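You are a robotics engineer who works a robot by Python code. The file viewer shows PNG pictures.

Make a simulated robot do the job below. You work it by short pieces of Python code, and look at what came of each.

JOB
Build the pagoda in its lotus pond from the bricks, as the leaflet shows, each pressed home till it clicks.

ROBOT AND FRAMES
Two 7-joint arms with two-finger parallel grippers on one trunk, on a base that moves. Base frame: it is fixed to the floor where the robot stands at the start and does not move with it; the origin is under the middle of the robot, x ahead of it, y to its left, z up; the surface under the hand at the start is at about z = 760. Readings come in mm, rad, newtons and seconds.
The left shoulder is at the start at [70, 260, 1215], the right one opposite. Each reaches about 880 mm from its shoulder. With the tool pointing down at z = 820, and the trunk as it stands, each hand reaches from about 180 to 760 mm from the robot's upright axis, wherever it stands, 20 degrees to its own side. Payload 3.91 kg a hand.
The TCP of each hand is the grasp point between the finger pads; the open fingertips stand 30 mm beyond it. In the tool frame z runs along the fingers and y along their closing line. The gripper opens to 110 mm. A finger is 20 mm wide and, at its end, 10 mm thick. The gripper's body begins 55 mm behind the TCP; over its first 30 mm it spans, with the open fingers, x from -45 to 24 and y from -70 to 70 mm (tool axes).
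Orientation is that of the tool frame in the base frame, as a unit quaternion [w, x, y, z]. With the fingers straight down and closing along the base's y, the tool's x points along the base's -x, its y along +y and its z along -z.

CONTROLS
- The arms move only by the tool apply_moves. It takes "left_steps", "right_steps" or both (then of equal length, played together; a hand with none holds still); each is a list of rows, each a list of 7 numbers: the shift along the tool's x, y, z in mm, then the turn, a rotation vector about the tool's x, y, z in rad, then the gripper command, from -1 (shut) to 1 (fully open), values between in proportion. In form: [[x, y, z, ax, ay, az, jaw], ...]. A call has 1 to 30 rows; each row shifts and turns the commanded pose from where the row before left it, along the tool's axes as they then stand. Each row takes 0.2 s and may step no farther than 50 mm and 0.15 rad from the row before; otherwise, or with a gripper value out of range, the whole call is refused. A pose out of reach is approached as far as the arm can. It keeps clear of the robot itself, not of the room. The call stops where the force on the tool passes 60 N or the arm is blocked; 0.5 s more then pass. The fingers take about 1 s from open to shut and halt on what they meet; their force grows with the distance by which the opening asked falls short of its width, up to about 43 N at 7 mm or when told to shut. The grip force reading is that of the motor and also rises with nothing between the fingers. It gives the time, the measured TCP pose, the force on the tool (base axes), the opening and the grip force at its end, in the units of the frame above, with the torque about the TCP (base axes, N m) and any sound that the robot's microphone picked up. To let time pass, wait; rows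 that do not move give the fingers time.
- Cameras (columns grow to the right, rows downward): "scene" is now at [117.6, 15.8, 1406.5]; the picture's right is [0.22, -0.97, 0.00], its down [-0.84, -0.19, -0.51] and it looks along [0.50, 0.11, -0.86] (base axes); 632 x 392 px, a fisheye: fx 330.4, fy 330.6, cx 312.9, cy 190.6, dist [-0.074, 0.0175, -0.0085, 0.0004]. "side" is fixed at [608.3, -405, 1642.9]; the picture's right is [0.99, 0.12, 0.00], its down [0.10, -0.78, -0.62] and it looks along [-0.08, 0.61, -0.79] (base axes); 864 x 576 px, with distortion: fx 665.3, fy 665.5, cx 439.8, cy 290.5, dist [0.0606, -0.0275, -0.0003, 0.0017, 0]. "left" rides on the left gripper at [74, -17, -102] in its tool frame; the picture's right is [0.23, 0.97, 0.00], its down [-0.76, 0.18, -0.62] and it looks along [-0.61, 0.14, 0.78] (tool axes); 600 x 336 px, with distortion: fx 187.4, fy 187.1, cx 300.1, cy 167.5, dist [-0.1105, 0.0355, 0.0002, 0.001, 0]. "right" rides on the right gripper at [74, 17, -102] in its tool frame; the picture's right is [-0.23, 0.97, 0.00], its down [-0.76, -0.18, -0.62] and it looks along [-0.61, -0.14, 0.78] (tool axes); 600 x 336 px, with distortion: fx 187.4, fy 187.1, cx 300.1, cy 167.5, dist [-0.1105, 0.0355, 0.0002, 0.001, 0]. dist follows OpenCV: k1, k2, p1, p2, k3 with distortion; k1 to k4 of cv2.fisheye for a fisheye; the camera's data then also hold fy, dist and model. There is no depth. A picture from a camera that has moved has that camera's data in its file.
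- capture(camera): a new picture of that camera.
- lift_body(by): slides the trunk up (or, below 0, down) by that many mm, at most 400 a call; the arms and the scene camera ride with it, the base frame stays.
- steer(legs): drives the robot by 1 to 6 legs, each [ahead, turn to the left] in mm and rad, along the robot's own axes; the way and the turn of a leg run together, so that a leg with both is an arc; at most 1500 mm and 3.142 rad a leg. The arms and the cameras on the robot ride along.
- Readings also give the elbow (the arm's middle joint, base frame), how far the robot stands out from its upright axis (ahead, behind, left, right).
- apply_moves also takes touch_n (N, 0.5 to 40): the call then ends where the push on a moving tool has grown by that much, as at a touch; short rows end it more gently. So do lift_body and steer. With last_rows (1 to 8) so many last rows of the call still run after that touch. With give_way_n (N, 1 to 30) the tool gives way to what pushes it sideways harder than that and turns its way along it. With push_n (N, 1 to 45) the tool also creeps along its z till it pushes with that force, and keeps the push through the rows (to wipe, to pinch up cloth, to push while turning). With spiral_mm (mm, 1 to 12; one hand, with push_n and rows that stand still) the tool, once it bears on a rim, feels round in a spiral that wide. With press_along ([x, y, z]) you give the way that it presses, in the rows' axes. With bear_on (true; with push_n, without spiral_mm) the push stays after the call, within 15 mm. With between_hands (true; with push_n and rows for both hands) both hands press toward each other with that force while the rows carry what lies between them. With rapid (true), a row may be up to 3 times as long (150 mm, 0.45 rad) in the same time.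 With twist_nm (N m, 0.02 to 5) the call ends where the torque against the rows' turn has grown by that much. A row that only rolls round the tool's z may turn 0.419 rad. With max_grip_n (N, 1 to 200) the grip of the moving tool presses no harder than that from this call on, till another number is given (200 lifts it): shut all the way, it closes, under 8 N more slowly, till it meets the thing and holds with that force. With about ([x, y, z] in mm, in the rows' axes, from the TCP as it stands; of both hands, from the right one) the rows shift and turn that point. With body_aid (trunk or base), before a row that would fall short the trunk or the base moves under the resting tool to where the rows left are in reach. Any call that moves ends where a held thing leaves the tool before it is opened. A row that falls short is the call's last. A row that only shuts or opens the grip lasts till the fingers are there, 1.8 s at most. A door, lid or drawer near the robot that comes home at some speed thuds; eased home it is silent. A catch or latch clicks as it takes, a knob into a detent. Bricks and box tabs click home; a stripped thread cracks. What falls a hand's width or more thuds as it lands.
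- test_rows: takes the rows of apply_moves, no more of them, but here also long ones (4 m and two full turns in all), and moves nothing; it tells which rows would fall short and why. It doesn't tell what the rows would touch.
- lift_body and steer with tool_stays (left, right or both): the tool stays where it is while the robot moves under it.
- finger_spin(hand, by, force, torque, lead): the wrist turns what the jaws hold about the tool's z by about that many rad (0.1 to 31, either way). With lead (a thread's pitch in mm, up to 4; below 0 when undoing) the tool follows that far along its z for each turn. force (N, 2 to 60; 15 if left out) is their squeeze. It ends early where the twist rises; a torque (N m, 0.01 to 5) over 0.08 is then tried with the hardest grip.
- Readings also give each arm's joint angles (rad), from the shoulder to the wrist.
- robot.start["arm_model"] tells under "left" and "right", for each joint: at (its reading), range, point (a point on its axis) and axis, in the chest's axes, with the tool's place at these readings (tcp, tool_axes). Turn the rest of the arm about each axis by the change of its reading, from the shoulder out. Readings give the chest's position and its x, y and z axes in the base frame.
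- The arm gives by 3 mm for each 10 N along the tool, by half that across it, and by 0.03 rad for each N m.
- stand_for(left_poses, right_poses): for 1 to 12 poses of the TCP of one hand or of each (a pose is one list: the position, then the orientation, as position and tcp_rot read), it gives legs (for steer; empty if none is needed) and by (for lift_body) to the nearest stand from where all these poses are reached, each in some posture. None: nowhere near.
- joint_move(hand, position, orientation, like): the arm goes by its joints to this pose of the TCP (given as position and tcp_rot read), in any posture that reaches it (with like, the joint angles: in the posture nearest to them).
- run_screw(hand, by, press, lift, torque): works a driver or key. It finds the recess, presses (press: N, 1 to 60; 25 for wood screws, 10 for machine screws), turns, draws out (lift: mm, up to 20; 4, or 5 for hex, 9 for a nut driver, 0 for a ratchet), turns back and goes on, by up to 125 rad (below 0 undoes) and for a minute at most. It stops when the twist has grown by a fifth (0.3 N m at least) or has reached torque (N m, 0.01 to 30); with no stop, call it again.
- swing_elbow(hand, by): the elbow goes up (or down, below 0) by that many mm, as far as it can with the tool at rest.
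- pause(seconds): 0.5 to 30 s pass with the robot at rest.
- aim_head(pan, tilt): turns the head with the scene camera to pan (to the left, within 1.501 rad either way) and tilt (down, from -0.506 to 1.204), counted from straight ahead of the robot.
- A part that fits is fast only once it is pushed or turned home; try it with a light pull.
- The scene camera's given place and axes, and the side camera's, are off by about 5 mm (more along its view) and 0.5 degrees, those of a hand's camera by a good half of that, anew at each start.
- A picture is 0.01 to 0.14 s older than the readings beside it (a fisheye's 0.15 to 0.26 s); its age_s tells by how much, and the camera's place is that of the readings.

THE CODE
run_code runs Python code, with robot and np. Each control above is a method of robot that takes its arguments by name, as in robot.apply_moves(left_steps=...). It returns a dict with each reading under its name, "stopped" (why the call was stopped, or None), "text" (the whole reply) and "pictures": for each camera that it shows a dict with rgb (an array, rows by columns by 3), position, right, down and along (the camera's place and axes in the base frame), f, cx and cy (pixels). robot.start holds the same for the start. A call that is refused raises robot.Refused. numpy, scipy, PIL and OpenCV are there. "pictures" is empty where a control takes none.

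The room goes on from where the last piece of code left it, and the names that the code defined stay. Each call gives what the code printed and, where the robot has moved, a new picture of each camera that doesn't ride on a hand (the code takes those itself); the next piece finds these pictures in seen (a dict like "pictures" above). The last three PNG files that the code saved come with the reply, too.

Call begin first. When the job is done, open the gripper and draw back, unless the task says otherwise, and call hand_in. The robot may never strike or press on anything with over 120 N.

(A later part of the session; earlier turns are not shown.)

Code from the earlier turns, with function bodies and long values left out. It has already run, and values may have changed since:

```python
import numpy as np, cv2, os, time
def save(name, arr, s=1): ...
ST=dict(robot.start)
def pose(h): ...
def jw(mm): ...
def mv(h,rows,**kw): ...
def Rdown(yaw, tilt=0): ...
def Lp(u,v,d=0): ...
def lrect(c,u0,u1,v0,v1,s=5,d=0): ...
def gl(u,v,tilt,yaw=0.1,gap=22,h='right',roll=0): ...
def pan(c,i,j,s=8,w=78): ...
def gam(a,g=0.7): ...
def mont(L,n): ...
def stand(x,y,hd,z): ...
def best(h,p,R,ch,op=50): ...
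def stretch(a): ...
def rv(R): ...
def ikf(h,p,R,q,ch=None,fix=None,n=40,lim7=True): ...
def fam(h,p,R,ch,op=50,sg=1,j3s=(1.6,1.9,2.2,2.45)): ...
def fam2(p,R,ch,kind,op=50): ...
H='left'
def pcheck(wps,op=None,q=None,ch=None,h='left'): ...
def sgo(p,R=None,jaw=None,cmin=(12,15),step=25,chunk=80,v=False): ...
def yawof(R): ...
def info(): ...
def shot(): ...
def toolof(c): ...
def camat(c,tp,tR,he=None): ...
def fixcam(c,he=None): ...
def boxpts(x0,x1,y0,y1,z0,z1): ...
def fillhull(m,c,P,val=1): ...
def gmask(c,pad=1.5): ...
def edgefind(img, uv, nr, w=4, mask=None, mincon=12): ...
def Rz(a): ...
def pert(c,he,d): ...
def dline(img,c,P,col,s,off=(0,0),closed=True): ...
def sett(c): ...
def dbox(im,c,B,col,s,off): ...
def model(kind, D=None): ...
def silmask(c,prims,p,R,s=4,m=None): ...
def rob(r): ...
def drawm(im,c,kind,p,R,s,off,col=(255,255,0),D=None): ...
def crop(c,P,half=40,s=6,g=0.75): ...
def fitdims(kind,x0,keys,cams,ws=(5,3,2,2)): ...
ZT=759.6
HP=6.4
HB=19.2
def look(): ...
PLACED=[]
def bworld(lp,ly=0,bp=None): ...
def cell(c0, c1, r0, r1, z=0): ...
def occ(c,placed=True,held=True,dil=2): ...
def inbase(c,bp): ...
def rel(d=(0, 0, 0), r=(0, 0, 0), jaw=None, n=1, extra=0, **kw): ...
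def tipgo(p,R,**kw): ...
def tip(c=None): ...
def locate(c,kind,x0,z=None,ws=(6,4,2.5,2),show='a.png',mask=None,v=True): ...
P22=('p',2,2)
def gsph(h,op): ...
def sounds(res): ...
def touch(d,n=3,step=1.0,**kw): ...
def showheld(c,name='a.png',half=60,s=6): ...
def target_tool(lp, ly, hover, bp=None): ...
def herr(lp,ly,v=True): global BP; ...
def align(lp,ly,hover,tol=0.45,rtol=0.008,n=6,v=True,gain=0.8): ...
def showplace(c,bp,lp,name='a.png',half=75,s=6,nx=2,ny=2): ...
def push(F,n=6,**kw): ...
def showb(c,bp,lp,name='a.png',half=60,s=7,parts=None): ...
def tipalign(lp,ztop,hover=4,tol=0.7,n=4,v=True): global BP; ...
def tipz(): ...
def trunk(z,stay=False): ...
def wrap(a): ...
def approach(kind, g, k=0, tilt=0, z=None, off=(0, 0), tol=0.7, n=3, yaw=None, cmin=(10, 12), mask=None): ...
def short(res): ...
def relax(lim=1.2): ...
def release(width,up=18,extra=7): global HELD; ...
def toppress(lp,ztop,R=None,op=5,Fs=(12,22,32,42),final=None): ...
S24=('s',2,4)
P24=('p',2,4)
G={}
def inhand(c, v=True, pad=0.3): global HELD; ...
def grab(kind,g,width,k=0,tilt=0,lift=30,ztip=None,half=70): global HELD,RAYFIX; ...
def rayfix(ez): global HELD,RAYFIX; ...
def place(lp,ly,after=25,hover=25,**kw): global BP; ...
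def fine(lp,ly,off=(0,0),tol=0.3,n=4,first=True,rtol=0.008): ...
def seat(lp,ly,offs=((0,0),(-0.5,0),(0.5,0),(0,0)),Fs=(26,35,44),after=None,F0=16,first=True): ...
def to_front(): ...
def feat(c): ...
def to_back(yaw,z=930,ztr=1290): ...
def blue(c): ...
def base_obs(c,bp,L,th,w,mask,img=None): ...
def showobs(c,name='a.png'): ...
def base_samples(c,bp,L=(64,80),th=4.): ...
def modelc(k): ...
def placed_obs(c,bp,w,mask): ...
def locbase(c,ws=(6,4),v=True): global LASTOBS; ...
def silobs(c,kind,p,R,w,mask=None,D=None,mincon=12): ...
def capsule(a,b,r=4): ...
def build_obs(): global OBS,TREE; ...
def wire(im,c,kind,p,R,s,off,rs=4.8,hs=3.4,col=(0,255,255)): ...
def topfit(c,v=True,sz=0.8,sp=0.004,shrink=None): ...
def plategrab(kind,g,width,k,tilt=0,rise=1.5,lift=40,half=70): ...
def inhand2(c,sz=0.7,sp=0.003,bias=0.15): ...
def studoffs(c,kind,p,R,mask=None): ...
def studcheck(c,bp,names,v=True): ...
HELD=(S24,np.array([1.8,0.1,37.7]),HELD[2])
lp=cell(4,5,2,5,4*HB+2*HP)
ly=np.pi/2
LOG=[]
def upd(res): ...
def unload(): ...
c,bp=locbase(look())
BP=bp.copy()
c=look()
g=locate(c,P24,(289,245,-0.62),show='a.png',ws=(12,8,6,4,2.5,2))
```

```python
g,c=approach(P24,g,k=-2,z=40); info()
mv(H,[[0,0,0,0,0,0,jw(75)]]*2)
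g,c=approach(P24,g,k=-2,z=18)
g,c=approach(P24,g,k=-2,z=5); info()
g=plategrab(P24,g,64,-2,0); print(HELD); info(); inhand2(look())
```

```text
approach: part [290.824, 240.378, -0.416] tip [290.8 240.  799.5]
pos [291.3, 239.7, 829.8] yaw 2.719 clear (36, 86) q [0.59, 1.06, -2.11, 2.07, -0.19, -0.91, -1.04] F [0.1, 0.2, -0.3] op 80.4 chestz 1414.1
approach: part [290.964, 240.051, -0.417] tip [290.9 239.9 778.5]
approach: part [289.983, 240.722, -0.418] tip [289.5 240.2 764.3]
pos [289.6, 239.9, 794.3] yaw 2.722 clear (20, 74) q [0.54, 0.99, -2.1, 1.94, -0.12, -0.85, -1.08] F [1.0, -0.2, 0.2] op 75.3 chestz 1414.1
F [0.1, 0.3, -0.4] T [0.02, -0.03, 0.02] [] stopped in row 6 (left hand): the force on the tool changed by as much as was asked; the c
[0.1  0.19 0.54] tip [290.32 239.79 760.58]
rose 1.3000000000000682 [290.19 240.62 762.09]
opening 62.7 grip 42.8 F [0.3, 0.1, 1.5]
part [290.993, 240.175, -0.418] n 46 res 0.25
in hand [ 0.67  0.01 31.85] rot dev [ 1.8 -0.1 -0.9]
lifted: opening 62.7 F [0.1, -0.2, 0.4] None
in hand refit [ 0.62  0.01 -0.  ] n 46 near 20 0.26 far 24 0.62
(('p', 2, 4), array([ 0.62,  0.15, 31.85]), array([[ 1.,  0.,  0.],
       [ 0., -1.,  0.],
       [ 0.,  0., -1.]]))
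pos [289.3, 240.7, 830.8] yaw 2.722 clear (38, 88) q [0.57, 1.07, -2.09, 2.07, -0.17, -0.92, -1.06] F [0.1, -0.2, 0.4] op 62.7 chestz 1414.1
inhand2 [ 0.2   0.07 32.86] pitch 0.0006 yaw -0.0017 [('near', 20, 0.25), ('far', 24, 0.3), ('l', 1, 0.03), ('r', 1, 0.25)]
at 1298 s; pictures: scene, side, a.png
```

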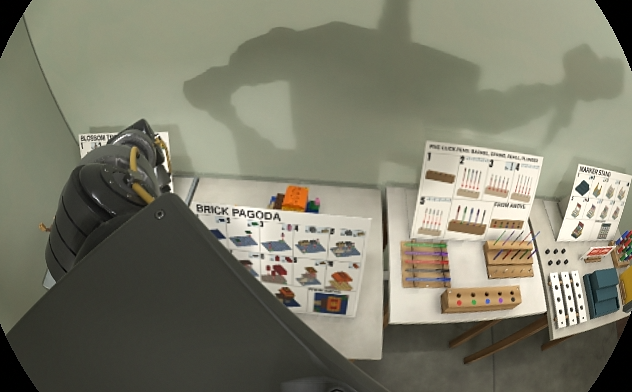

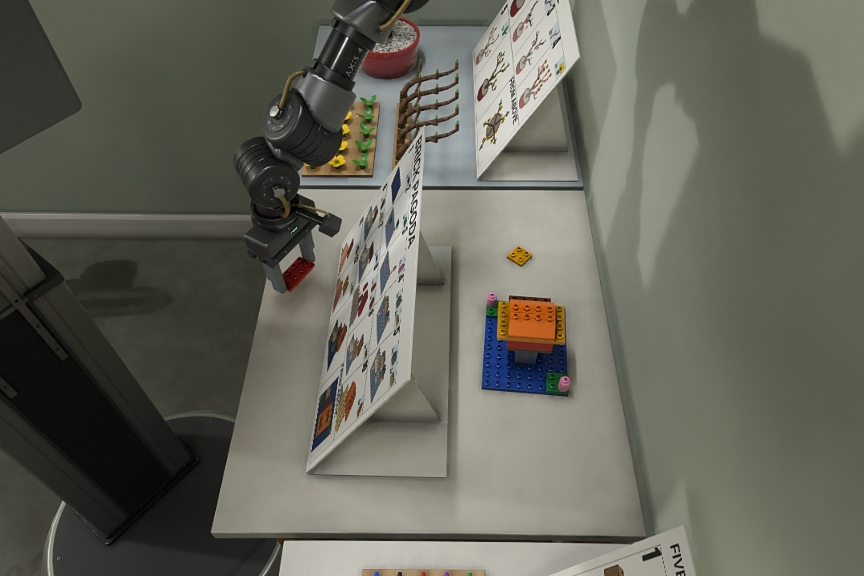

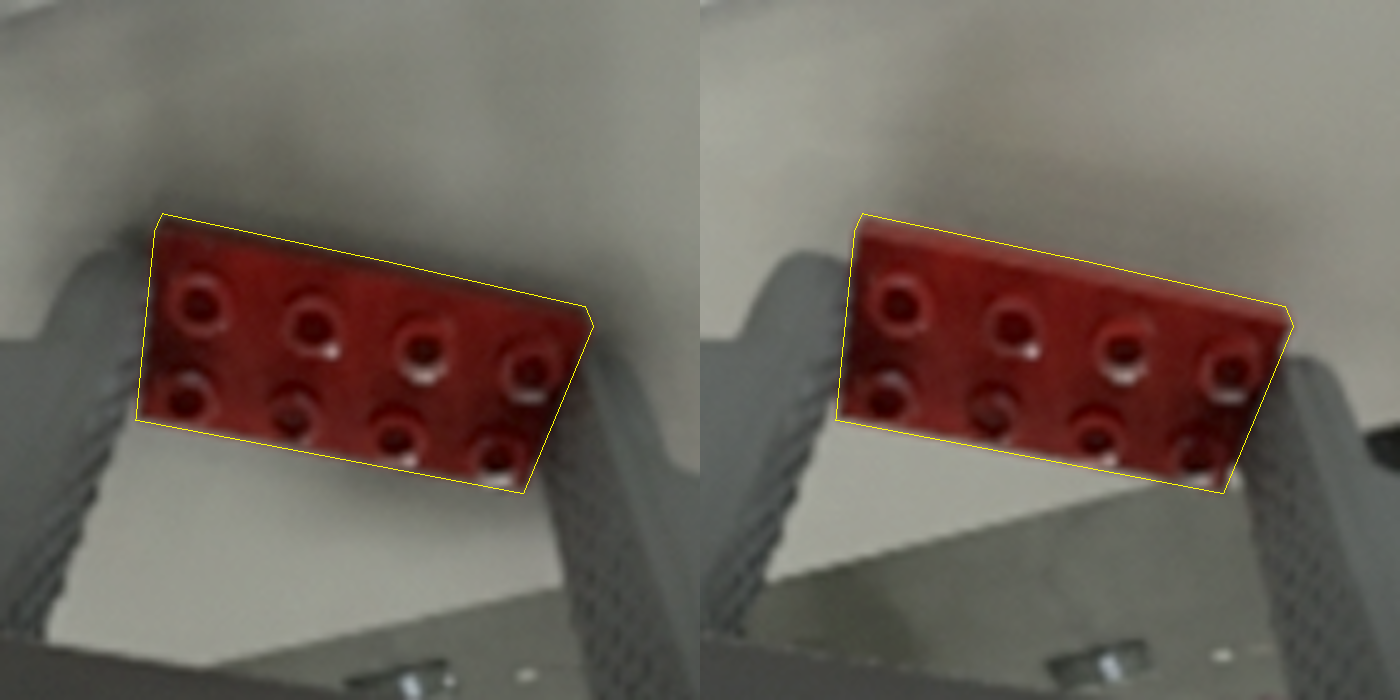

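```python
HELD=(P24,np.array([0.55,0.1,32.0]),HELD[2])
sgo((284,248,872),Rdown(-3.5)); sgo((270,330,892),Rdown(-3.0)); sgo((290,410,902),Rdown(-2.4)); sgo((385,442,935),Rdown(-2.3),v=True); sgo((480,452,960),Rdown(-2.4),v=True); sgo((600,425,965),Rdown(-2.8),v=True)
trunk(1320,stay=True); info()
lp=cell(5,6,2,5,5*HB+2*HP); ly=-np.pi/2; print(lp)
sgo((655,260,975),Rdown(-4.0),v=True)
p,R=target_tool(lp,ly,50); print(yawof(R)); sgo(p,R,v=True)
c,bp=locbase(look(),ws=(7,5,3,2)); print(bp-BP); BP=bp.copy()
p,R=target_tool(lp,ly,18); sgo(p,R,v=True)
e,er,c,bp=herr(lp,ly); showobs(c,'a.png')
```

```text
pos [385.0, 440.9, 935.2] yaw -2.297 clear (40, 108) q [0.56, 1.7, -1.92, 2.0, -0.22, -0.31, -0.16] F [-0.1, 0.8, 0.4] op 62.7 chestz 1413.2
pos [479.6, 451.2, 960.4] yaw -2.396 clear (40, 101) q [0.65, 1.71, -1.68, 1.82, -0.55, -0.1, -0.23] F [0.2, -0.9, -0.9] op 62.7 chestz 1413.2
pos [597.7, 424.6, 966.6] yaw -2.802 clear (73, 127) q [0.77, 1.51, -1.44, 1.48, -0.91, 0.01, -0.71] F [0.0, -0.6, -0.1] op 62.7 chestz 1412.8
pos [597.8, 424.7, 967.1] yaw -2.802 clear (74, 128) q [0.98, 1.64, -1.38, 1.62, -1.18, 0.02, -0.69] F [0.1, 0.5, -0.3] op 62.7 chestz 1320.9
[  0.  -16.  108.8]
pos [653.9, 260.1, 974.6] yaw 2.288 clear (67, 87) q [1.25, 1.29, -1.44, 1.62, -1.4, -0.1, -1.56] F [0.0, 0.4, 0.4] op 62.7 chestz 1320.9
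1.604960290774918
pos [670.5, 156.1, 956.2] yaw 1.599 clear (75, 82) q [1.45, 1.04, -1.74, 1.55, -1.29, -0.06, -2.05] F [-1.2, 0.4, -0.8] op 62.7 chestz 1321.1
base [669.87 173.85] yaw 0.0331 dz -0.74 n [1, 6, 0, 45] 99 res 0.20 0.21 sd [0.16 0.2 ]
[ 0.43  1.36  0.   -0.  ]
pos [671.8, 157.4, 923.6] yaw 1.602 clear (75, 81) q [1.38, 1.02, -1.75, 1.5, -1.22, -0.07, -2.09] F [0.5, 0.0, -0.3] op 62.7 chestz 1321.1
base [669.91 173.17] yaw 0.0349 dz -0.41 n [2, 8, 0, 42] 88 res 0.27 0.19 sd [0.14 0.17]
   err [ 0.82  0.   17.74] rot mrad [-1.7  0.6 -3.2]
at 1318 s; pictures: scene, side, a.png
```

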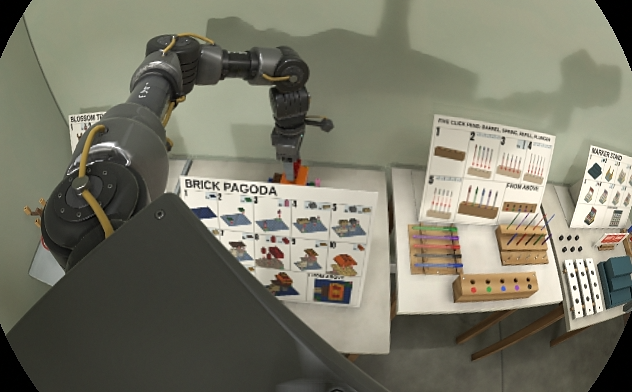

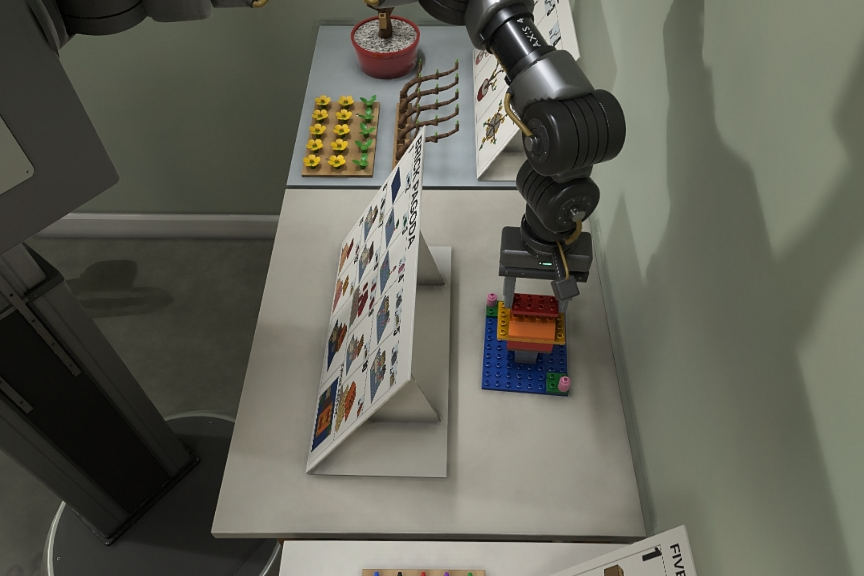

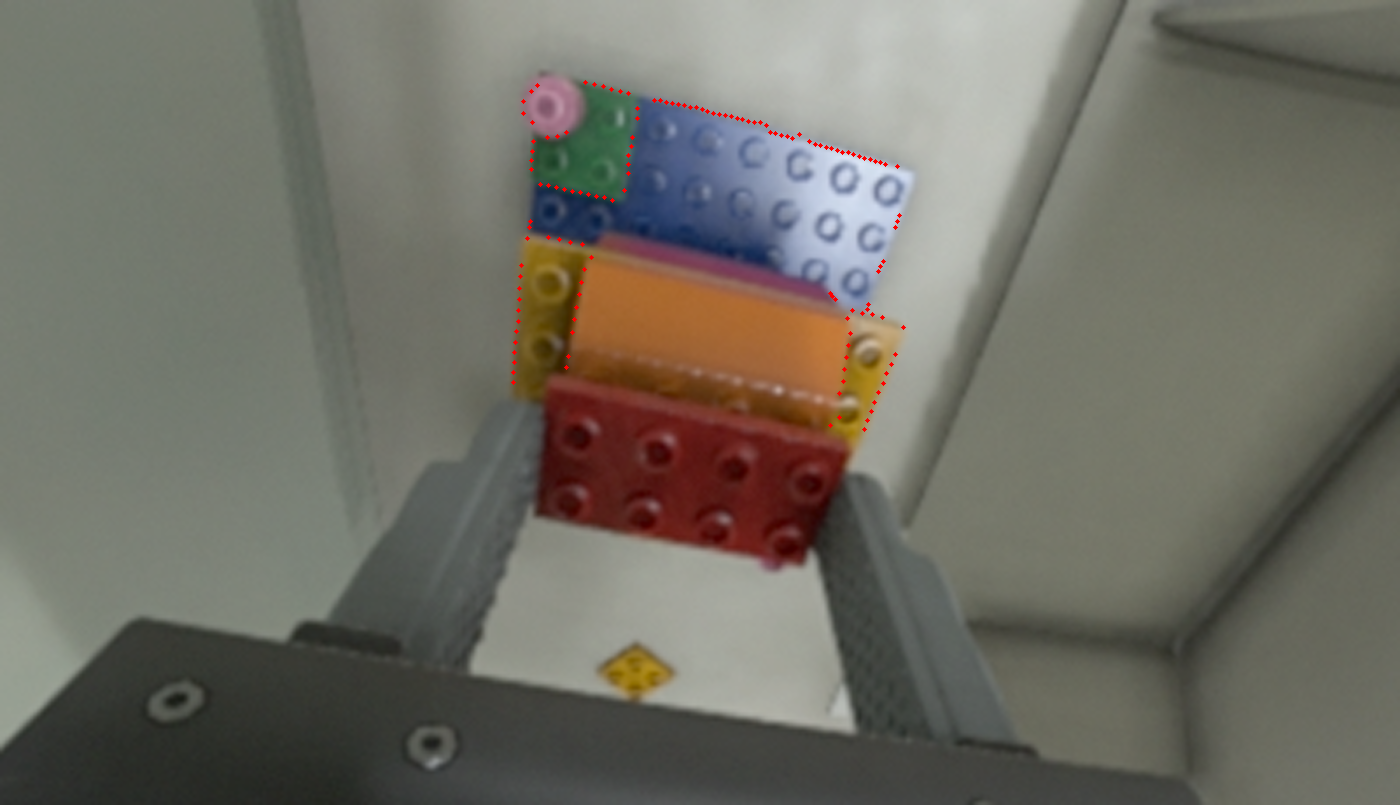

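```python
def partz():
    p,R=pose(H); return (p+R@HELD[1])[2]
def hop(lp,ly,off,e,er,c,gain=0.8):
    Rl=Rdown(yawof(c['tR'])); d=-(e-Rl@np.r_[off,0]); d[2]=0
    if np.linalg.norm(d)>6: raise RuntimeError('large error')
    r_=-er*0.8*(np.abs(er)>0.005); offv=c['tR']@HELD[1]
    rel((0,0,2.0)); rel(d*gain-np.cross(r_,offv)+[0,0,1.0],r_,n=1,extra=1); return touch(7,2.5,0.6)
def state(lp,ly,tag):
    e,er,c,bp=herr(lp,ly,False); Rl=Rdown(yawof(c['tR'])); t=(Rl.T@e)[:2]
    print(tag,'z %.2f'%partz(),'vz %.2f'%e[2],'tool',t,(er*1000).round(1),'F',ST['left_ft_force']); return e,er,c,t
def enter(lp,ly,offs,zref=None,Fl=8):
    e,er,c,t=state(lp,ly,'start')
    for off in offs:
        hop(lp,ly,off,e,er,c); e,er,c,t=state(lp,ly,'hop %s'%(off,))
        if partz()>zref-0.45 and np.linalg.norm(t-off)<0.8:
            res=push(Fl,6); e,er,c,t=state(lp,ly,'  light')
            if 'click' in res['text']: return 'click'
            if partz()>zref-0.45: relax(); e,er,c,t=state(lp,ly,'  relaxed')
        if partz()<=zref-0.45: return True
    return False
e,er,c,bp=align(lp+[0,-2.0,0],ly,8,tol=0.7,n=3)
res=touch(9,2.5,0.6); e,er,c,t=state(lp,ly,'ref'); zref=partz()
ok=enter(lp,ly,[(0.6,-0.1),(0.6,-0.1),(0.2,-0.1),(1.0,-0.1),(0.6,-0.1),(-0.2,0)],zref); print(ok)
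showplace(c,bp,lp)
```

```text
base [669.92 173.17] yaw 0.0349 dz -0.38 n [2, 8, 0, 42] 88 res 0.26 0.18 sd [0.14 0.17]
   err [ 0.73  2.   17.76] rot mrad [-1.6  0.5 -3.2]
base [670.08 172.36] yaw 0.0349 dz -0.19 n [3, 9, 0, 46] 109 res 0.24 0.20 sd [0.13 0.15]
   err [-0.14  0.44  8.13] rot mrad [-2.7 -0.  -2.2]
ref z 878.90 vz 4.70 tool [1.48 0.5 ] [-2.8  0.2 -1.9] F [-0.4, 0.2, 0.8]
start z 878.90 vz 4.68 tool [1.47 0.5 ] [-2.8  0.3 -1.8] F [-0.4, 0.2, 0.8]
hop (0.6, -0.1) z 879.60 vz 4.59 tool [ 0.73 -0.42] [-2.3  0.8 -2.5] F [-0.2, -0.4, 0.0]
  light z 877.70 vz 3.52 tool [0.23 0.25] [-1.3 -0.9  0.4] F [0.5, 1.4, 6.7]
True
at 1325 s; pictures: scene, side, a.png
```

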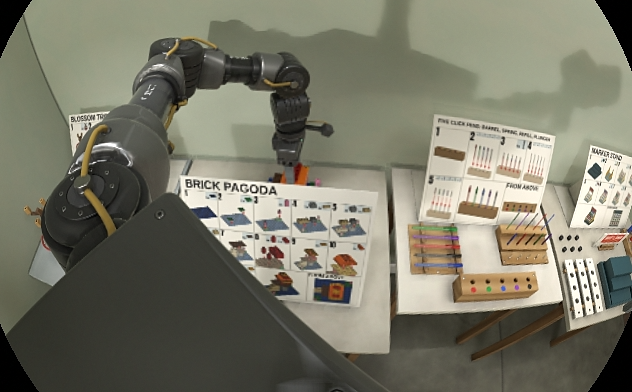

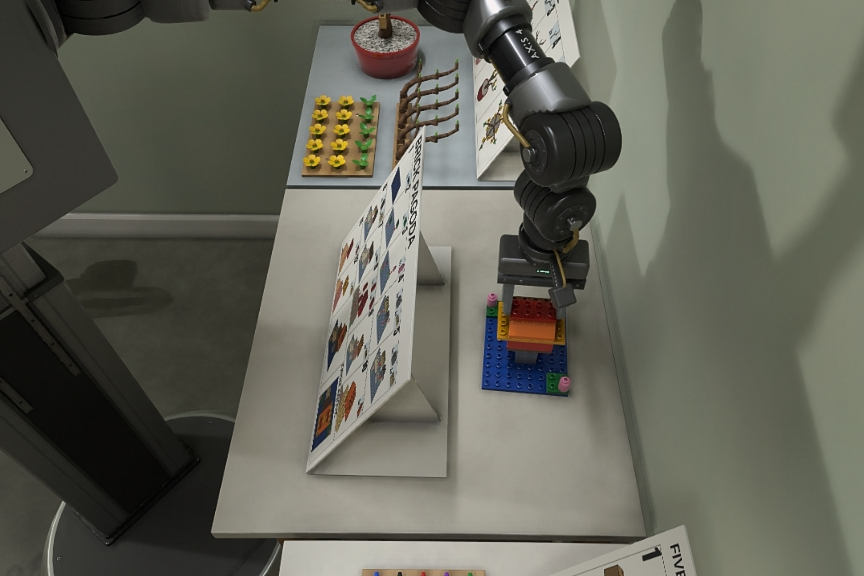

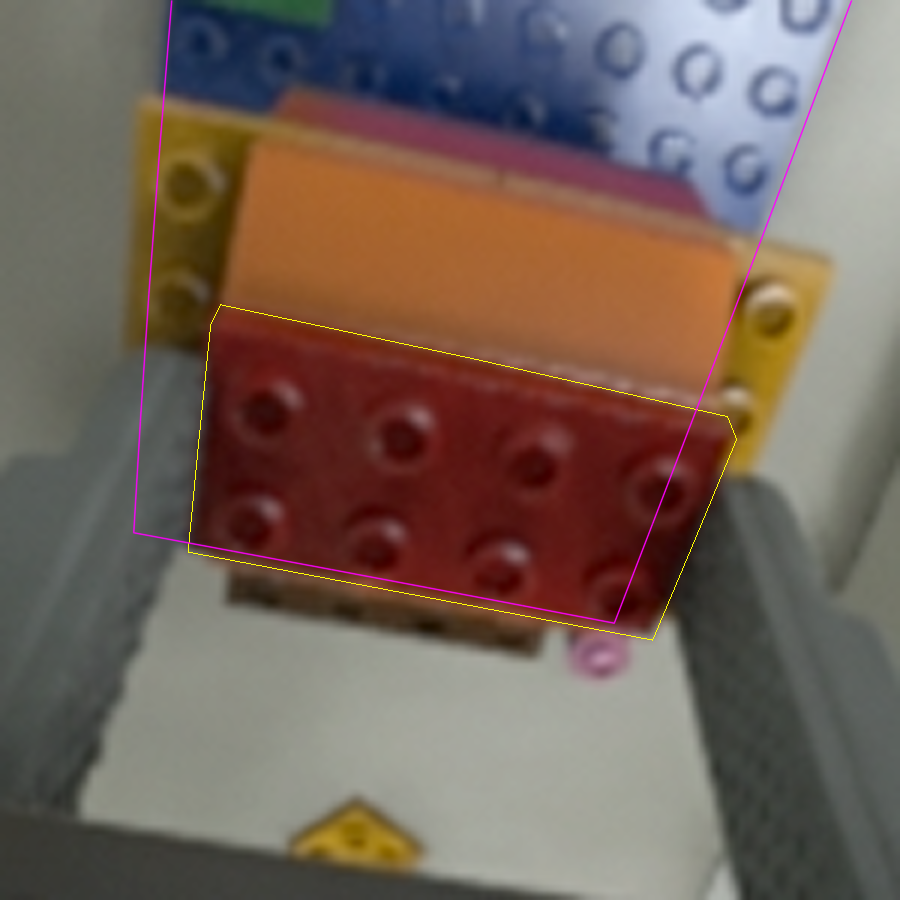

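```python
n0=len(LOG)
for F in(17,26,34,41):
    res=push(F,7); state(lp,ly,'%d %s'%(F,LOG[-1][-1]))
    if 'click' in res['text']: break
ck='click' in res['text']
if ck:
    res=push(32,5); state(lp,ly,'after %s'%LOG[-1][-1])
    unload(); release(64,up=35); PLACED.append(('redplate',P24,lp,ly))
    c,bp=locbase(look()); BP=bp.copy(); showobs(c,'a.png')
print([l[-1] for l in LOG[n0:] if l[-1]])
```

```text
17 [] z 877.20 vz 3.08 tool [0.23 0.29] [-2.2 -3.6  0.4] F [-0.9, 2.9, 15.7]
26 ['heard: click'] z 873.20 vz 0.19 tool [0.34 0.24] [-1.5 -5.2  0.6] F [-0.6, 4.2, 25.5]
after [] z 873.60 vz -0.91 tool [0.42 0.23] [-3.2 -8.   0.4] F [-0.6, 5.3, 31.9]
release [-0.4  -0.05  0.26] F [-0.6, 0.7, 1.2] T [0.01, 0.02, 0.03] [] 
up F [-0.5, -0.5, -0.2] T [-0.01, -0.02, -0.03] [] 
base [670.53 173.41] yaw 0.0340 dz 0.14 n [0, 6, 3, 43] 191 res 0.21 0.26 sd [0.12 0.17]
[['heard: click']]
at 1338 s; pictures: scene, side, a.png
```

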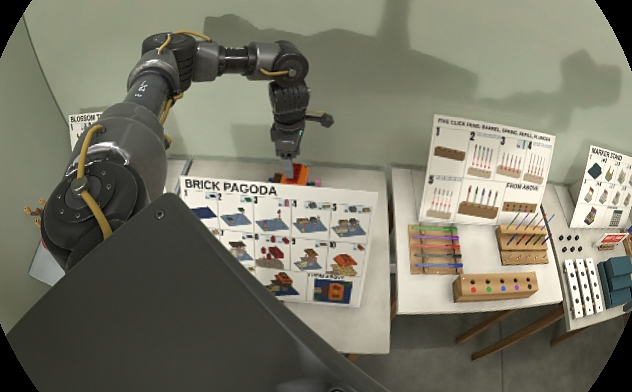

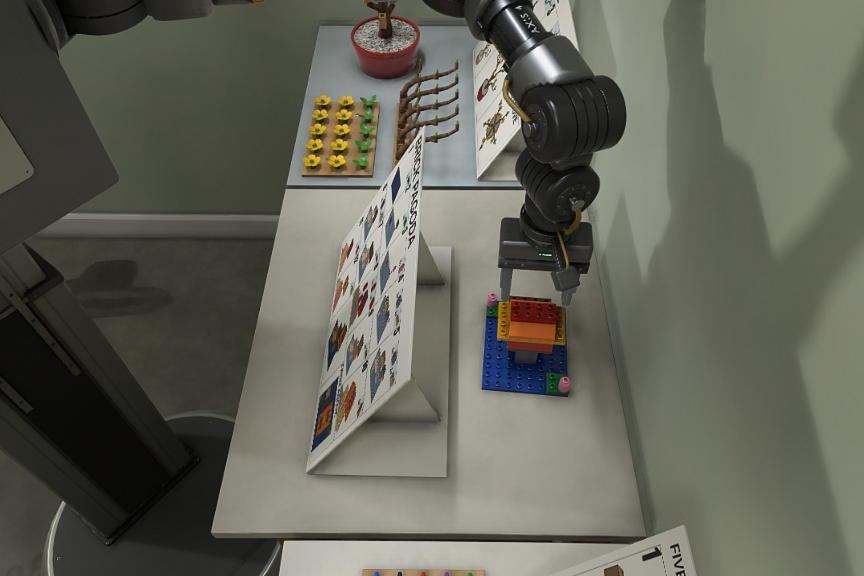

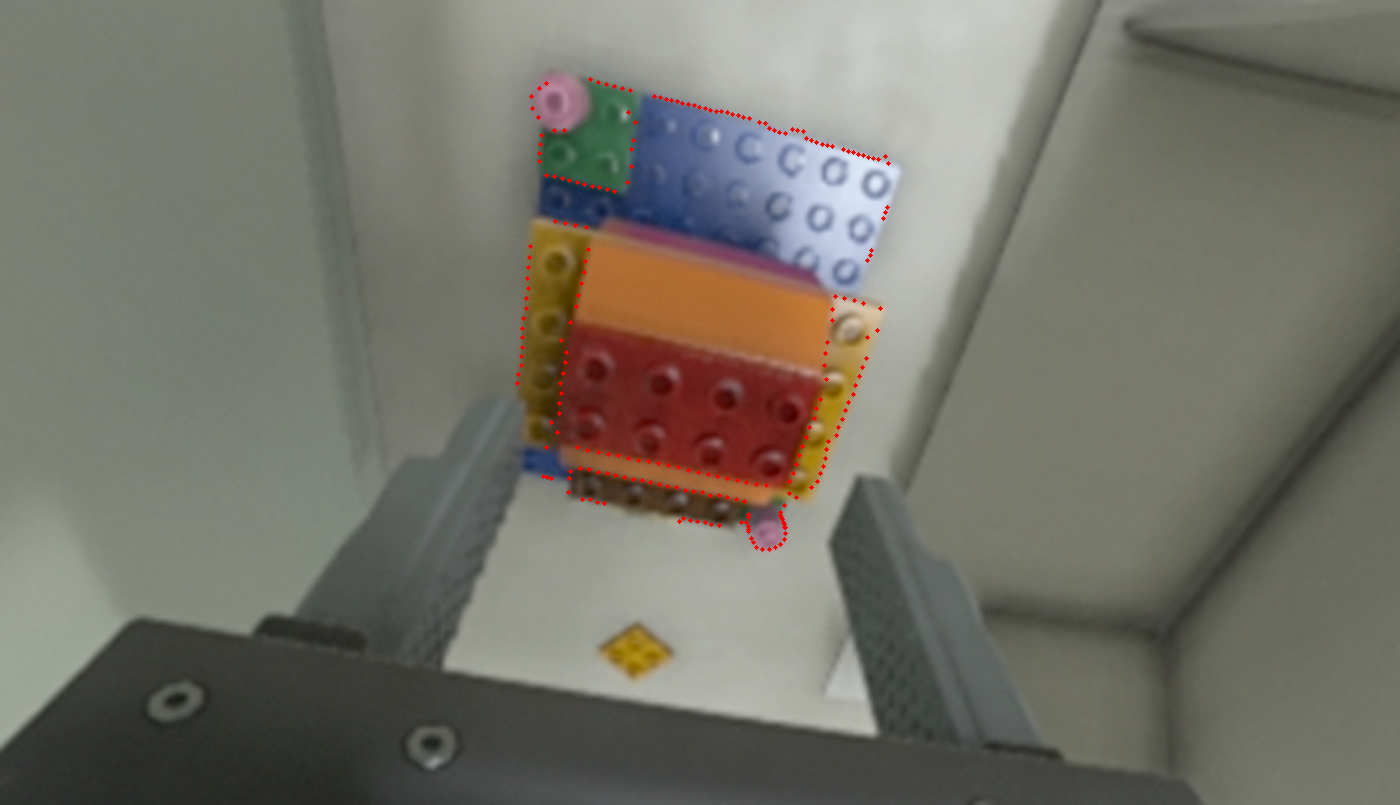

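```python
sgo((660,250,965),Rdown(-4.2),jaw=jw(48)); sgo((652,355,900),Rdown(-3.74),v=True)
c=look(); g=locate(c,P22,G['yel22'],show=None)
g,c=approach(P22,g,k=-2,z=40); info()
g,c=approach(P22,g,k=-2,z=18)
mv(H,[[0,0,0,0,0,0,jw(43)]]*2)
g,c=approach(P22,g,k=-2,z=5); info()
g=plategrab(P22,g,32,-2,0,half=50); print(HELD); info(); inhand2(look())
```

```text
pos [652.2, 353.2, 900.6] yaw 2.542 clear (45, 83) q [1.2, 1.37, -1.7, 1.43, -1.08, -0.01, -1.56] F [0.1, -0.3, 0.2] op 47.6 chestz 1319.2
part [651.098, 357.798, -0.594] n 48 res 0.55
approach: part [651.691, 358.842, -0.593] tip [652.1 359.2 800.4]
pos [651.7, 359.2, 829.9] yaw 2.539 clear (46, 86) q [1.09, 1.26, -1.81, 1.28, -0.86, 0.04, -1.58] F [0.3, 0.3, 0.8] op 47.6 chestz 1319.9
approach: part [651.177, 359.159, -0.579] tip [650.9 359.  777.7]
approach: part [651.714, 358.759, -0.594] tip [651.9 359.1 764.3]
pos [651.9, 358.5, 794.2] yaw 2.545 clear (45, 87) q [1.0, 1.2, -1.81, 1.18, -0.78, 0.08, -1.58] F [-0.7, -0.1, 0.0] op 42.4 chestz 1319.9
F [0.1, 0.2, -0.8] T [-0.04, 0.01, -0.02] [] stopped in row 8 (left hand): the force on the tool changed by as much as was asked; the c
[-0.17  0.45  0.72] tip [652.99 358.59 759.73]
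rose 1.5 [651.98 359.12 761.18]
opening 30.8 grip 43.1 F [0.2, 0.4, 0.7]
part [652.363, 359.064, -0.594] n 25 res 0.29
in hand [ 0.09 -0.06 31.47] rot dev [-2.7  0.9 -2.1]
lifted: opening 30.8 F [0.4, 0.3, -0.4] None
in hand refit [0.   0.03 0.  ] n 25 near 10 0.35 far 12 0.53
(('p', 2, 2), array([ 0.  ,  0.15, 31.47]), array([[ 1.,  0., -0.],
       [ 0., -1.,  0.],
       [-0., -0., -1.]]))
pos [652.1, 359.3, 831.9] yaw 2.545 clear (45, 85) q [1.08, 1.27, -1.78, 1.28, -0.87, 0.04, -1.57] F [0.4, 0.3, -0.4] op 30.8 chestz 1319.9
inhand2 [-0.29  0.07 32.12] pitch 0.0005 yaw -0.0005 [('near', 10, 0.33), ('far', 12, 0.36), ('l', 2, 0.1), ('r', 1, 0.26)]
at 1355 s; pictures: scene, side, a.png
```

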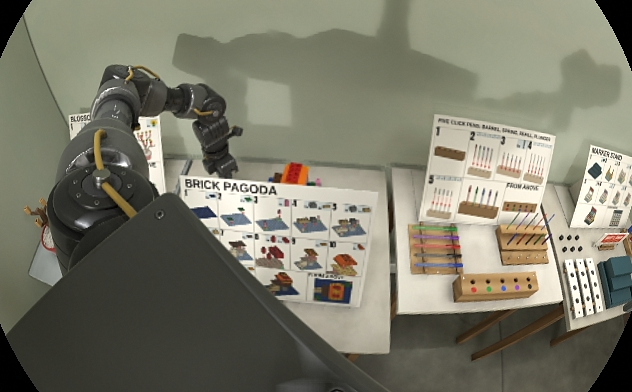

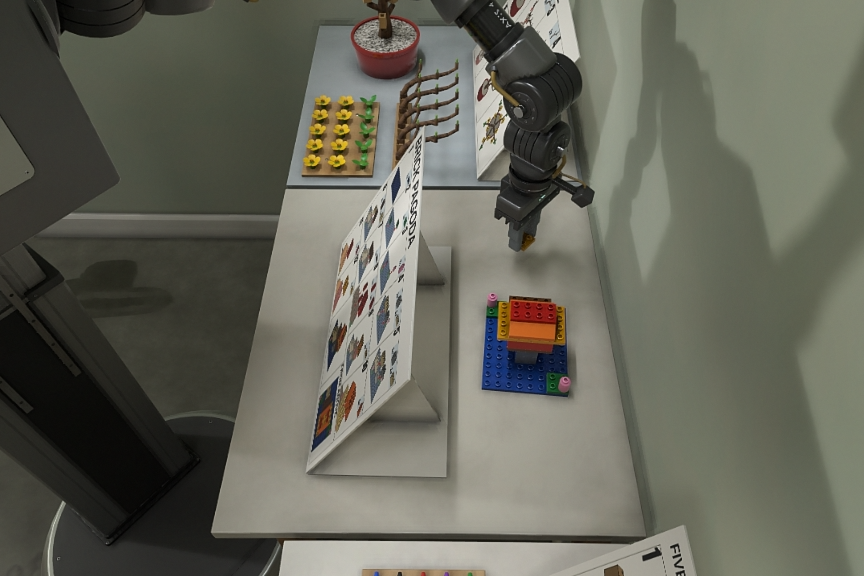

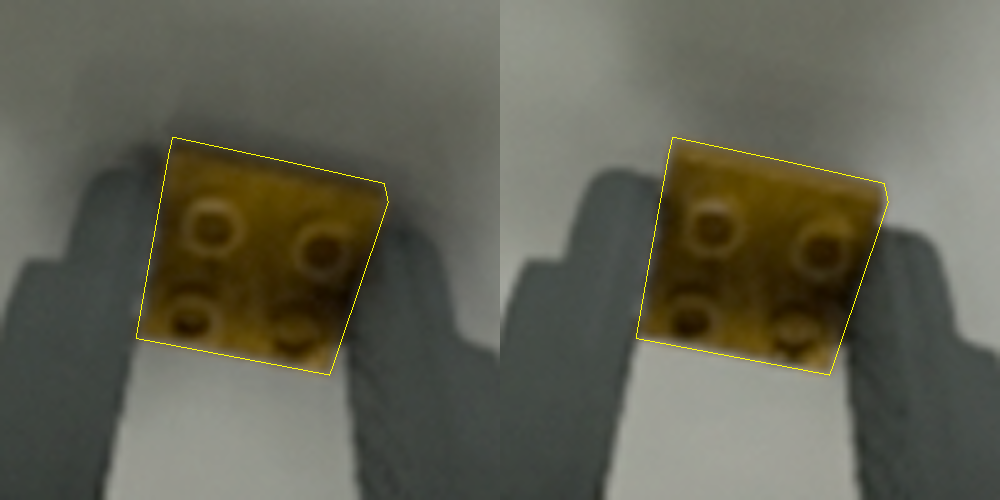

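```python
HELD=(P22,np.array([-0.05,0.1,31.6]),HELD[2])
lp=cell(5,6,3,4,5*HB+3*HP); ly=0; print(lp)
sgo((652,345,965),Rdown(-3.6)); p,R=target_tool(lp,ly,52); print(yawof(R)); sgo(p,R,v=True)
c,bp=locbase(look(),ws=(7,5,3,2)); print(bp-BP); BP=bp.copy()
p,R=target_tool(lp,ly,18); sgo(p,R,v=True)
e,er,c,bp=herr(lp,ly); showobs(c,'b.png')
e,er,c,bp=align(lp+[1.8,0,0],ly,8,tol=0.7,n=3)
res=touch(9,2.5,0.6); e,er,c,t=state(lp,ly,'ref'); zref=partz()
showplace(c,bp,lp)
```

```text
[  0.  -16.  115.2]
-3.107629876364226
pos [671.0, 158.8, 964.0] yaw -3.112 clear (38, 83) q [1.52, 1.04, -1.8, 1.57, -1.29, -0.03, -0.47] F [-0.3, -0.7, 0.4] op 30.8 chestz 1316.0
base [669.99 172.84] yaw 0.0324 dz 0.03 n [61, 0, 6, 17] 167 res 0.14 0.29 sd [0.19 0.14]
[-0.54 -0.57  0.   -0.  ]
pos [670.6, 156.6, 930.9] yaw -3.106 clear (38, 81) q [1.44, 1.02, -1.81, 1.52, -1.22, -0.05, -0.48] F [0.1, 1.3, 0.5] op 30.8 chestz 1316.0
base [670.63 173.03] yaw 0.0328 dz -0.35 n [62, 0, 7, 7] 152 res 0.17 0.25 sd [0.15 0.12]
   err [ 0.22 -0.47 18.01] rot mrad [ 0.  -0.2  4.4]
base [670.63 173.02] yaw 0.0328 dz -0.31 n [62, 0, 7, 8] 154 res 0.18 0.29 sd [0.15 0.12]
   err [-1.58 -0.52 18.04] rot mrad [ 0.  -0.3  4.4]
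base [670.65 172.3 ] yaw 0.0348 dz -0.28 n [62, 0, 7, 10] 163 res 0.19 0.27 sd [0.15 0.12]
   err [-0.02  0.01 10.87] rot mrad [ 0.   0.7 -2.9]
base [670.33 172.57] yaw 0.0339 dz -0.26 n [61, 0, 7, 4] 155 res 0.24 0.29 sd [0.15 0.12]
   err [0.15 0.06 8.63] rot mrad [ 0.4  1.3 -3.2]
ref z 886.10 vz 4.68 tool [2.47 0.05] [ 0.3  1.6 -4.2] F [-0.3, -0.2, 0.6]
at 1365 s; pictures: scene, side, b.png, a.png
```

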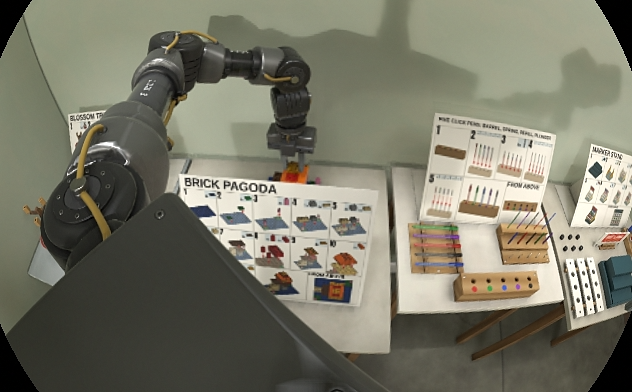

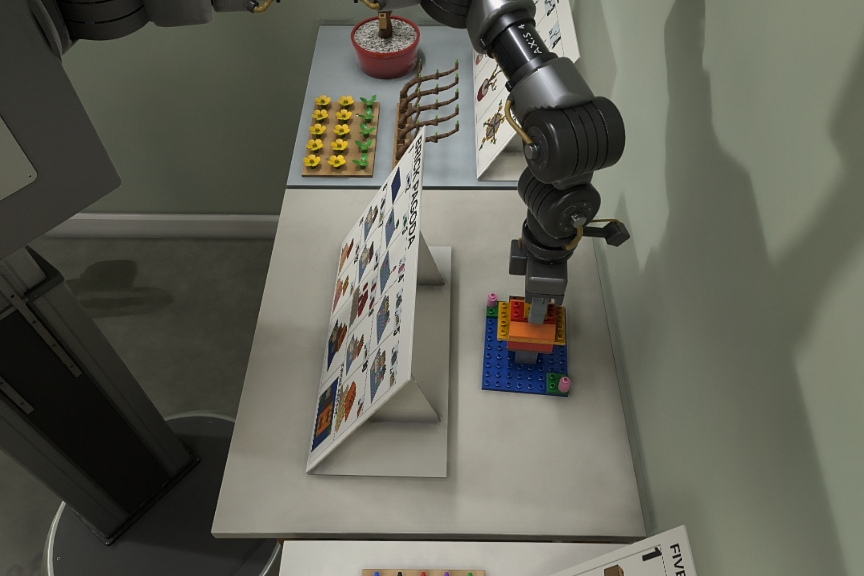

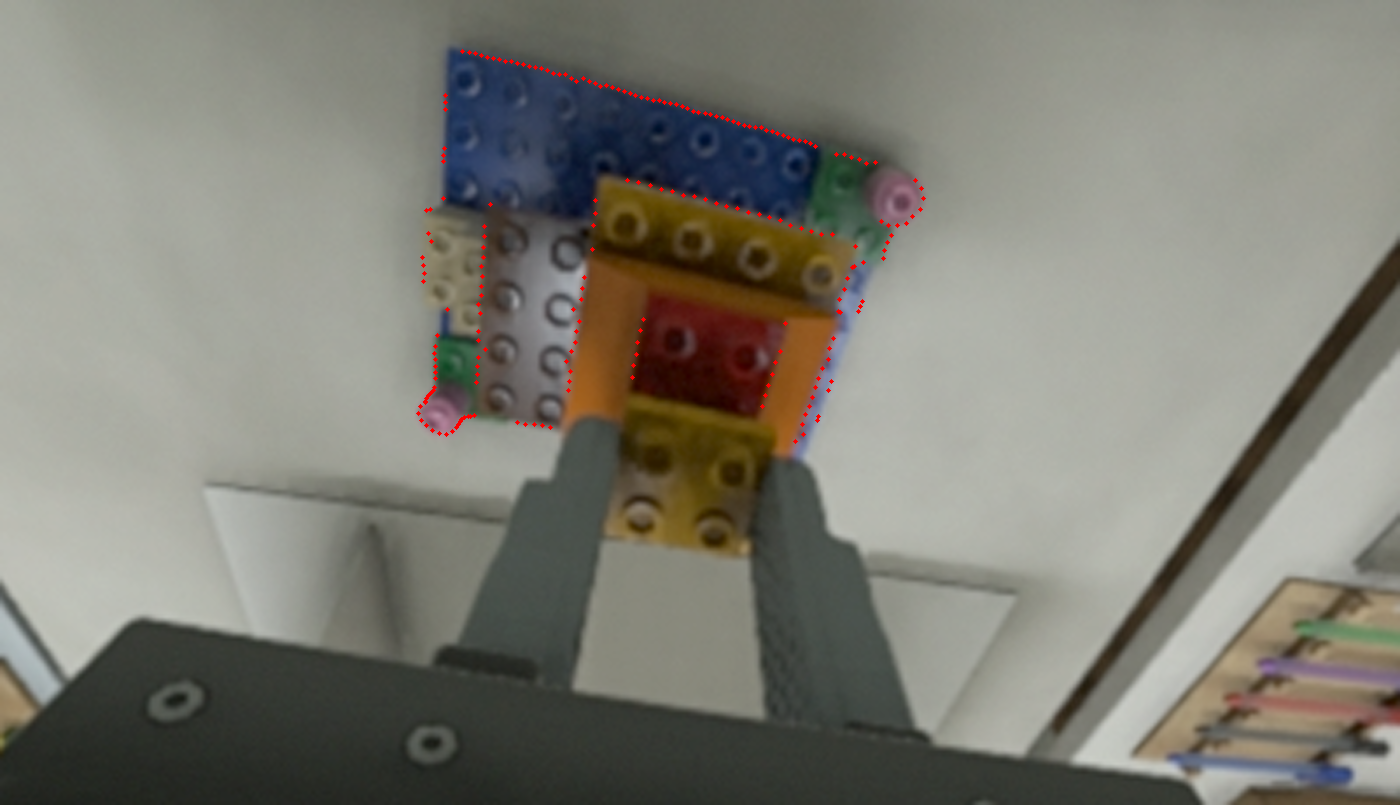

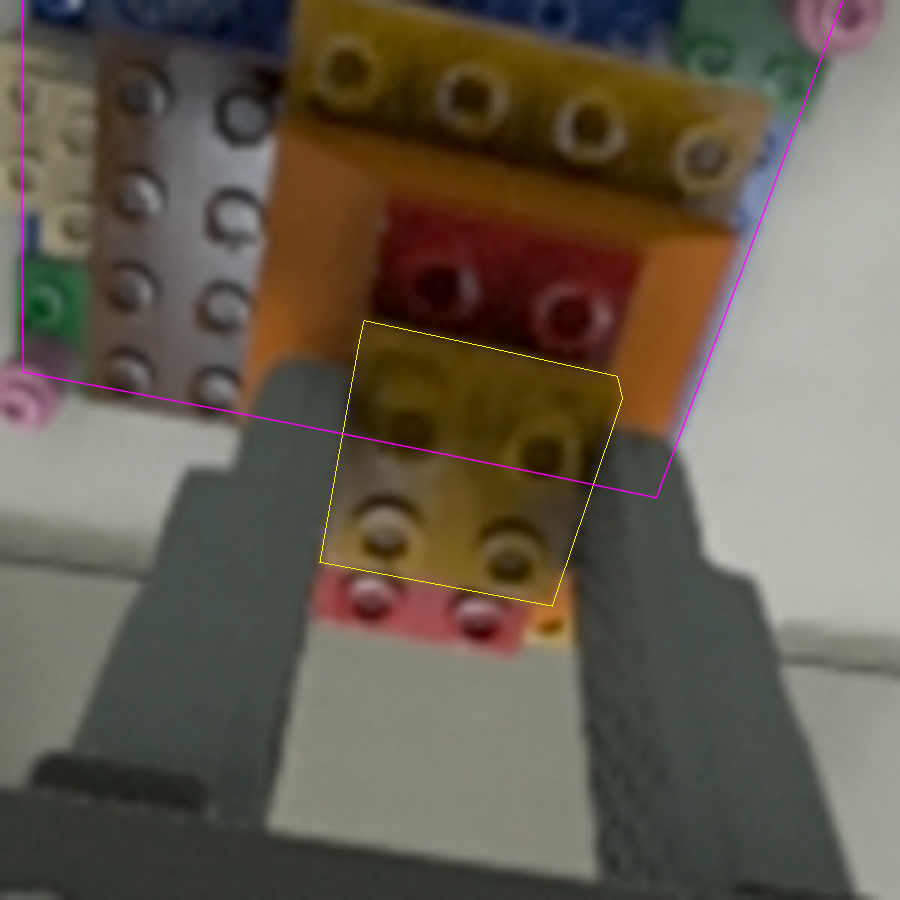

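```python
n0=len(LOG)
ok=enter(lp,ly,[(0.3,0.15),(0.3,0.15),(0.0,0.15),(0.7,0.15),(-0.4,0.1),(0.3,-0.2)],zref,Fl=6); print(ok)
if ok is True:
    for F in(11,17,24,31):
        res=push(F,7); state(lp,ly,'%d %s'%(F,LOG[-1][-1]))
        if 'click' in res['text']: break
print([l[-1] for l in LOG[n0:] if l[-1] and 'heard' in str(l[-1])])
e,er,c,bp=herr(lp,ly); showplace(c,bp,lp)
```

```text
start z 886.10 vz 4.66 tool [2.48 0.05] [ 0.4  1.5 -4. ] F [-0.3, -0.2, 0.6]
hop (0.3, 0.15) z 885.20 vz 4.56 tool [1.03 0.49] [ 0.4  0.4 -3.2] F [0.1, -0.5, 0.3]
True
11 [] z 885.10 vz 4.38 tool [0.94 0.53] [ 2.2  1.  -3.7] F [0.3, 1.7, 10.1]
17 [] z 885.00 vz 4.37 tool [0.89 0.6 ] [ 2.1 -2.3 -1.8] F [1.5, 3.2, 16.4]
24 [] z 884.90 vz 4.06 tool [0.91 0.58] [ 0.1 -5.8 -1.3] F [-0.4, 2.0, 24.7]
31 [] z 884.10 vz 3.52 tool [0.99 0.62] [-1.1 -9.8  0.6] F [-0.1, 4.1, 29.5]
[]
base [671.21 171.96] yaw 0.0337 dz 0.11 n [62, 0, 7, 3] 157 res 0.25 0.28 sd [0.14 0.12]
   err [ 1.   -0.57  3.51] rot mrad [-1.1 -9.9 -0.2]
at 1374 s; pictures: scene, side, a.png
```

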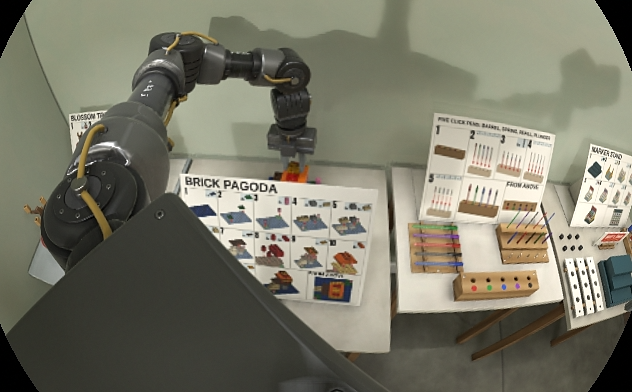

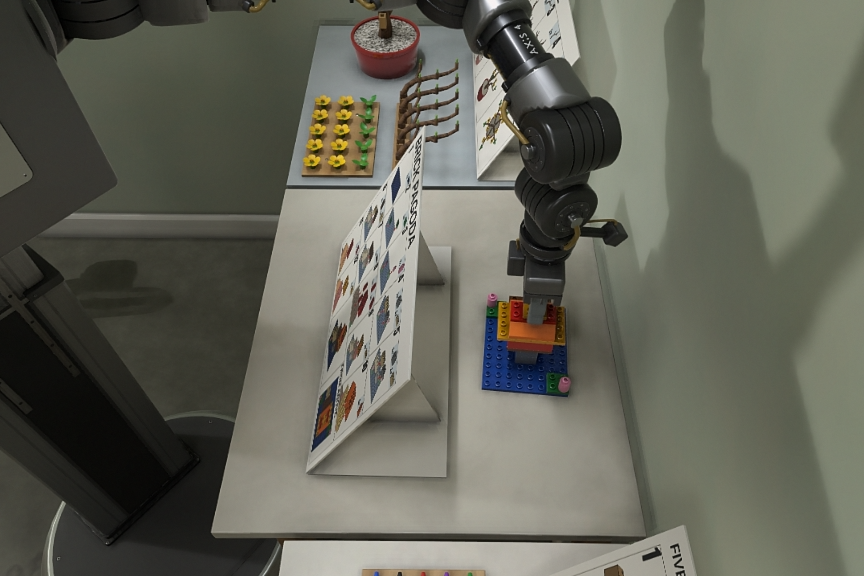

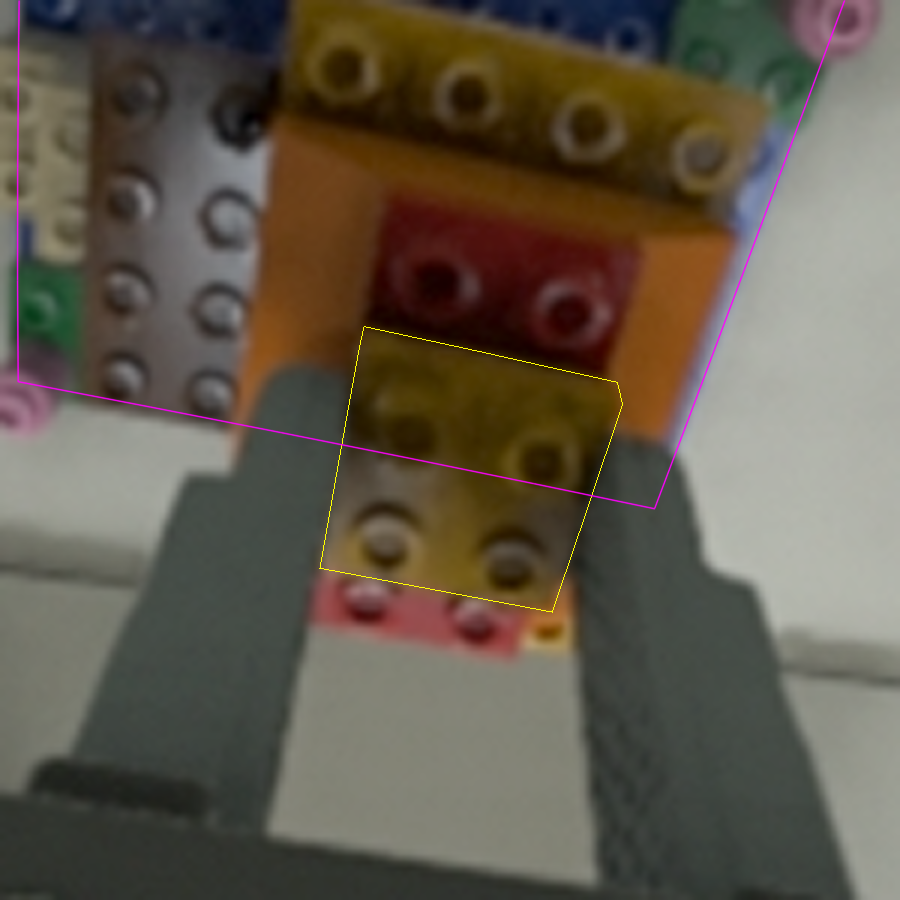

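```python
n0=len(LOG)
unload(); print(relax()); e,er,c,t=state(lp,ly,'unloaded'); vref=e[2]; inhand2(look())
def enter2(lp,ly,offs,vref,Fl=7):
    e,er,c,t=state(lp,ly,'start')
    for off in offs:
        hop(lp,ly,off,e,er,c); e,er,c,t=state(lp,ly,'hop %s'%(off,))
        if np.linalg.norm(t-off)<0.7 or e[2]<vref-0.5:
            res=push(Fl,6); e,er,c,t=state(lp,ly,'  light')
            if 'click' in res['text']: return 'click'
            if e[2]<vref-0.8: return True
            relax(); e,er,c,t=state(lp,ly,'  relaxed')
    return False
ok=enter2(lp,ly,[(0.2,0.0),(0.2,0.0),(-0.2,0.0),(0.5,0.0),(-0.5,0.1)],vref); print(ok)
print([l for l in LOG[n0:] if l[-1] and ('heard' in str(l[-1]) or 'as much' not in str(l[-1]))])
```

```text
[0.02 0.1  0.19]
unloaded z 884.30 vz 3.79 tool [1.29 0.63] [ 0.6  0.7 -3. ] F [-0.2, 0.6, 0.6]
inhand2 [-0.12  0.04 31.85] pitch 0.0000 yaw -0.0001 [('near', 10, 0.18), ('far', 10, 0.89), ('r', 1, 0.35)]
start z 884.30 vz 3.79 tool [1.29 0.62] [ 0.6  0.8 -3. ] F [-0.2, 0.6, 0.6]
hop (0.2, 0.0) z 884.60 vz 3.70 tool [0.03 0.15] [ 0.2  1.2 -5.5] F [0.2, -0.7, -0.3]
  light z 883.40 vz 2.80 tool [0.  0.2] [ 0.6 -2.1 -3.2] F [-0.3, 1.2, 6.6]
True
[]
at 1384 s; pictures: scene, side
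```

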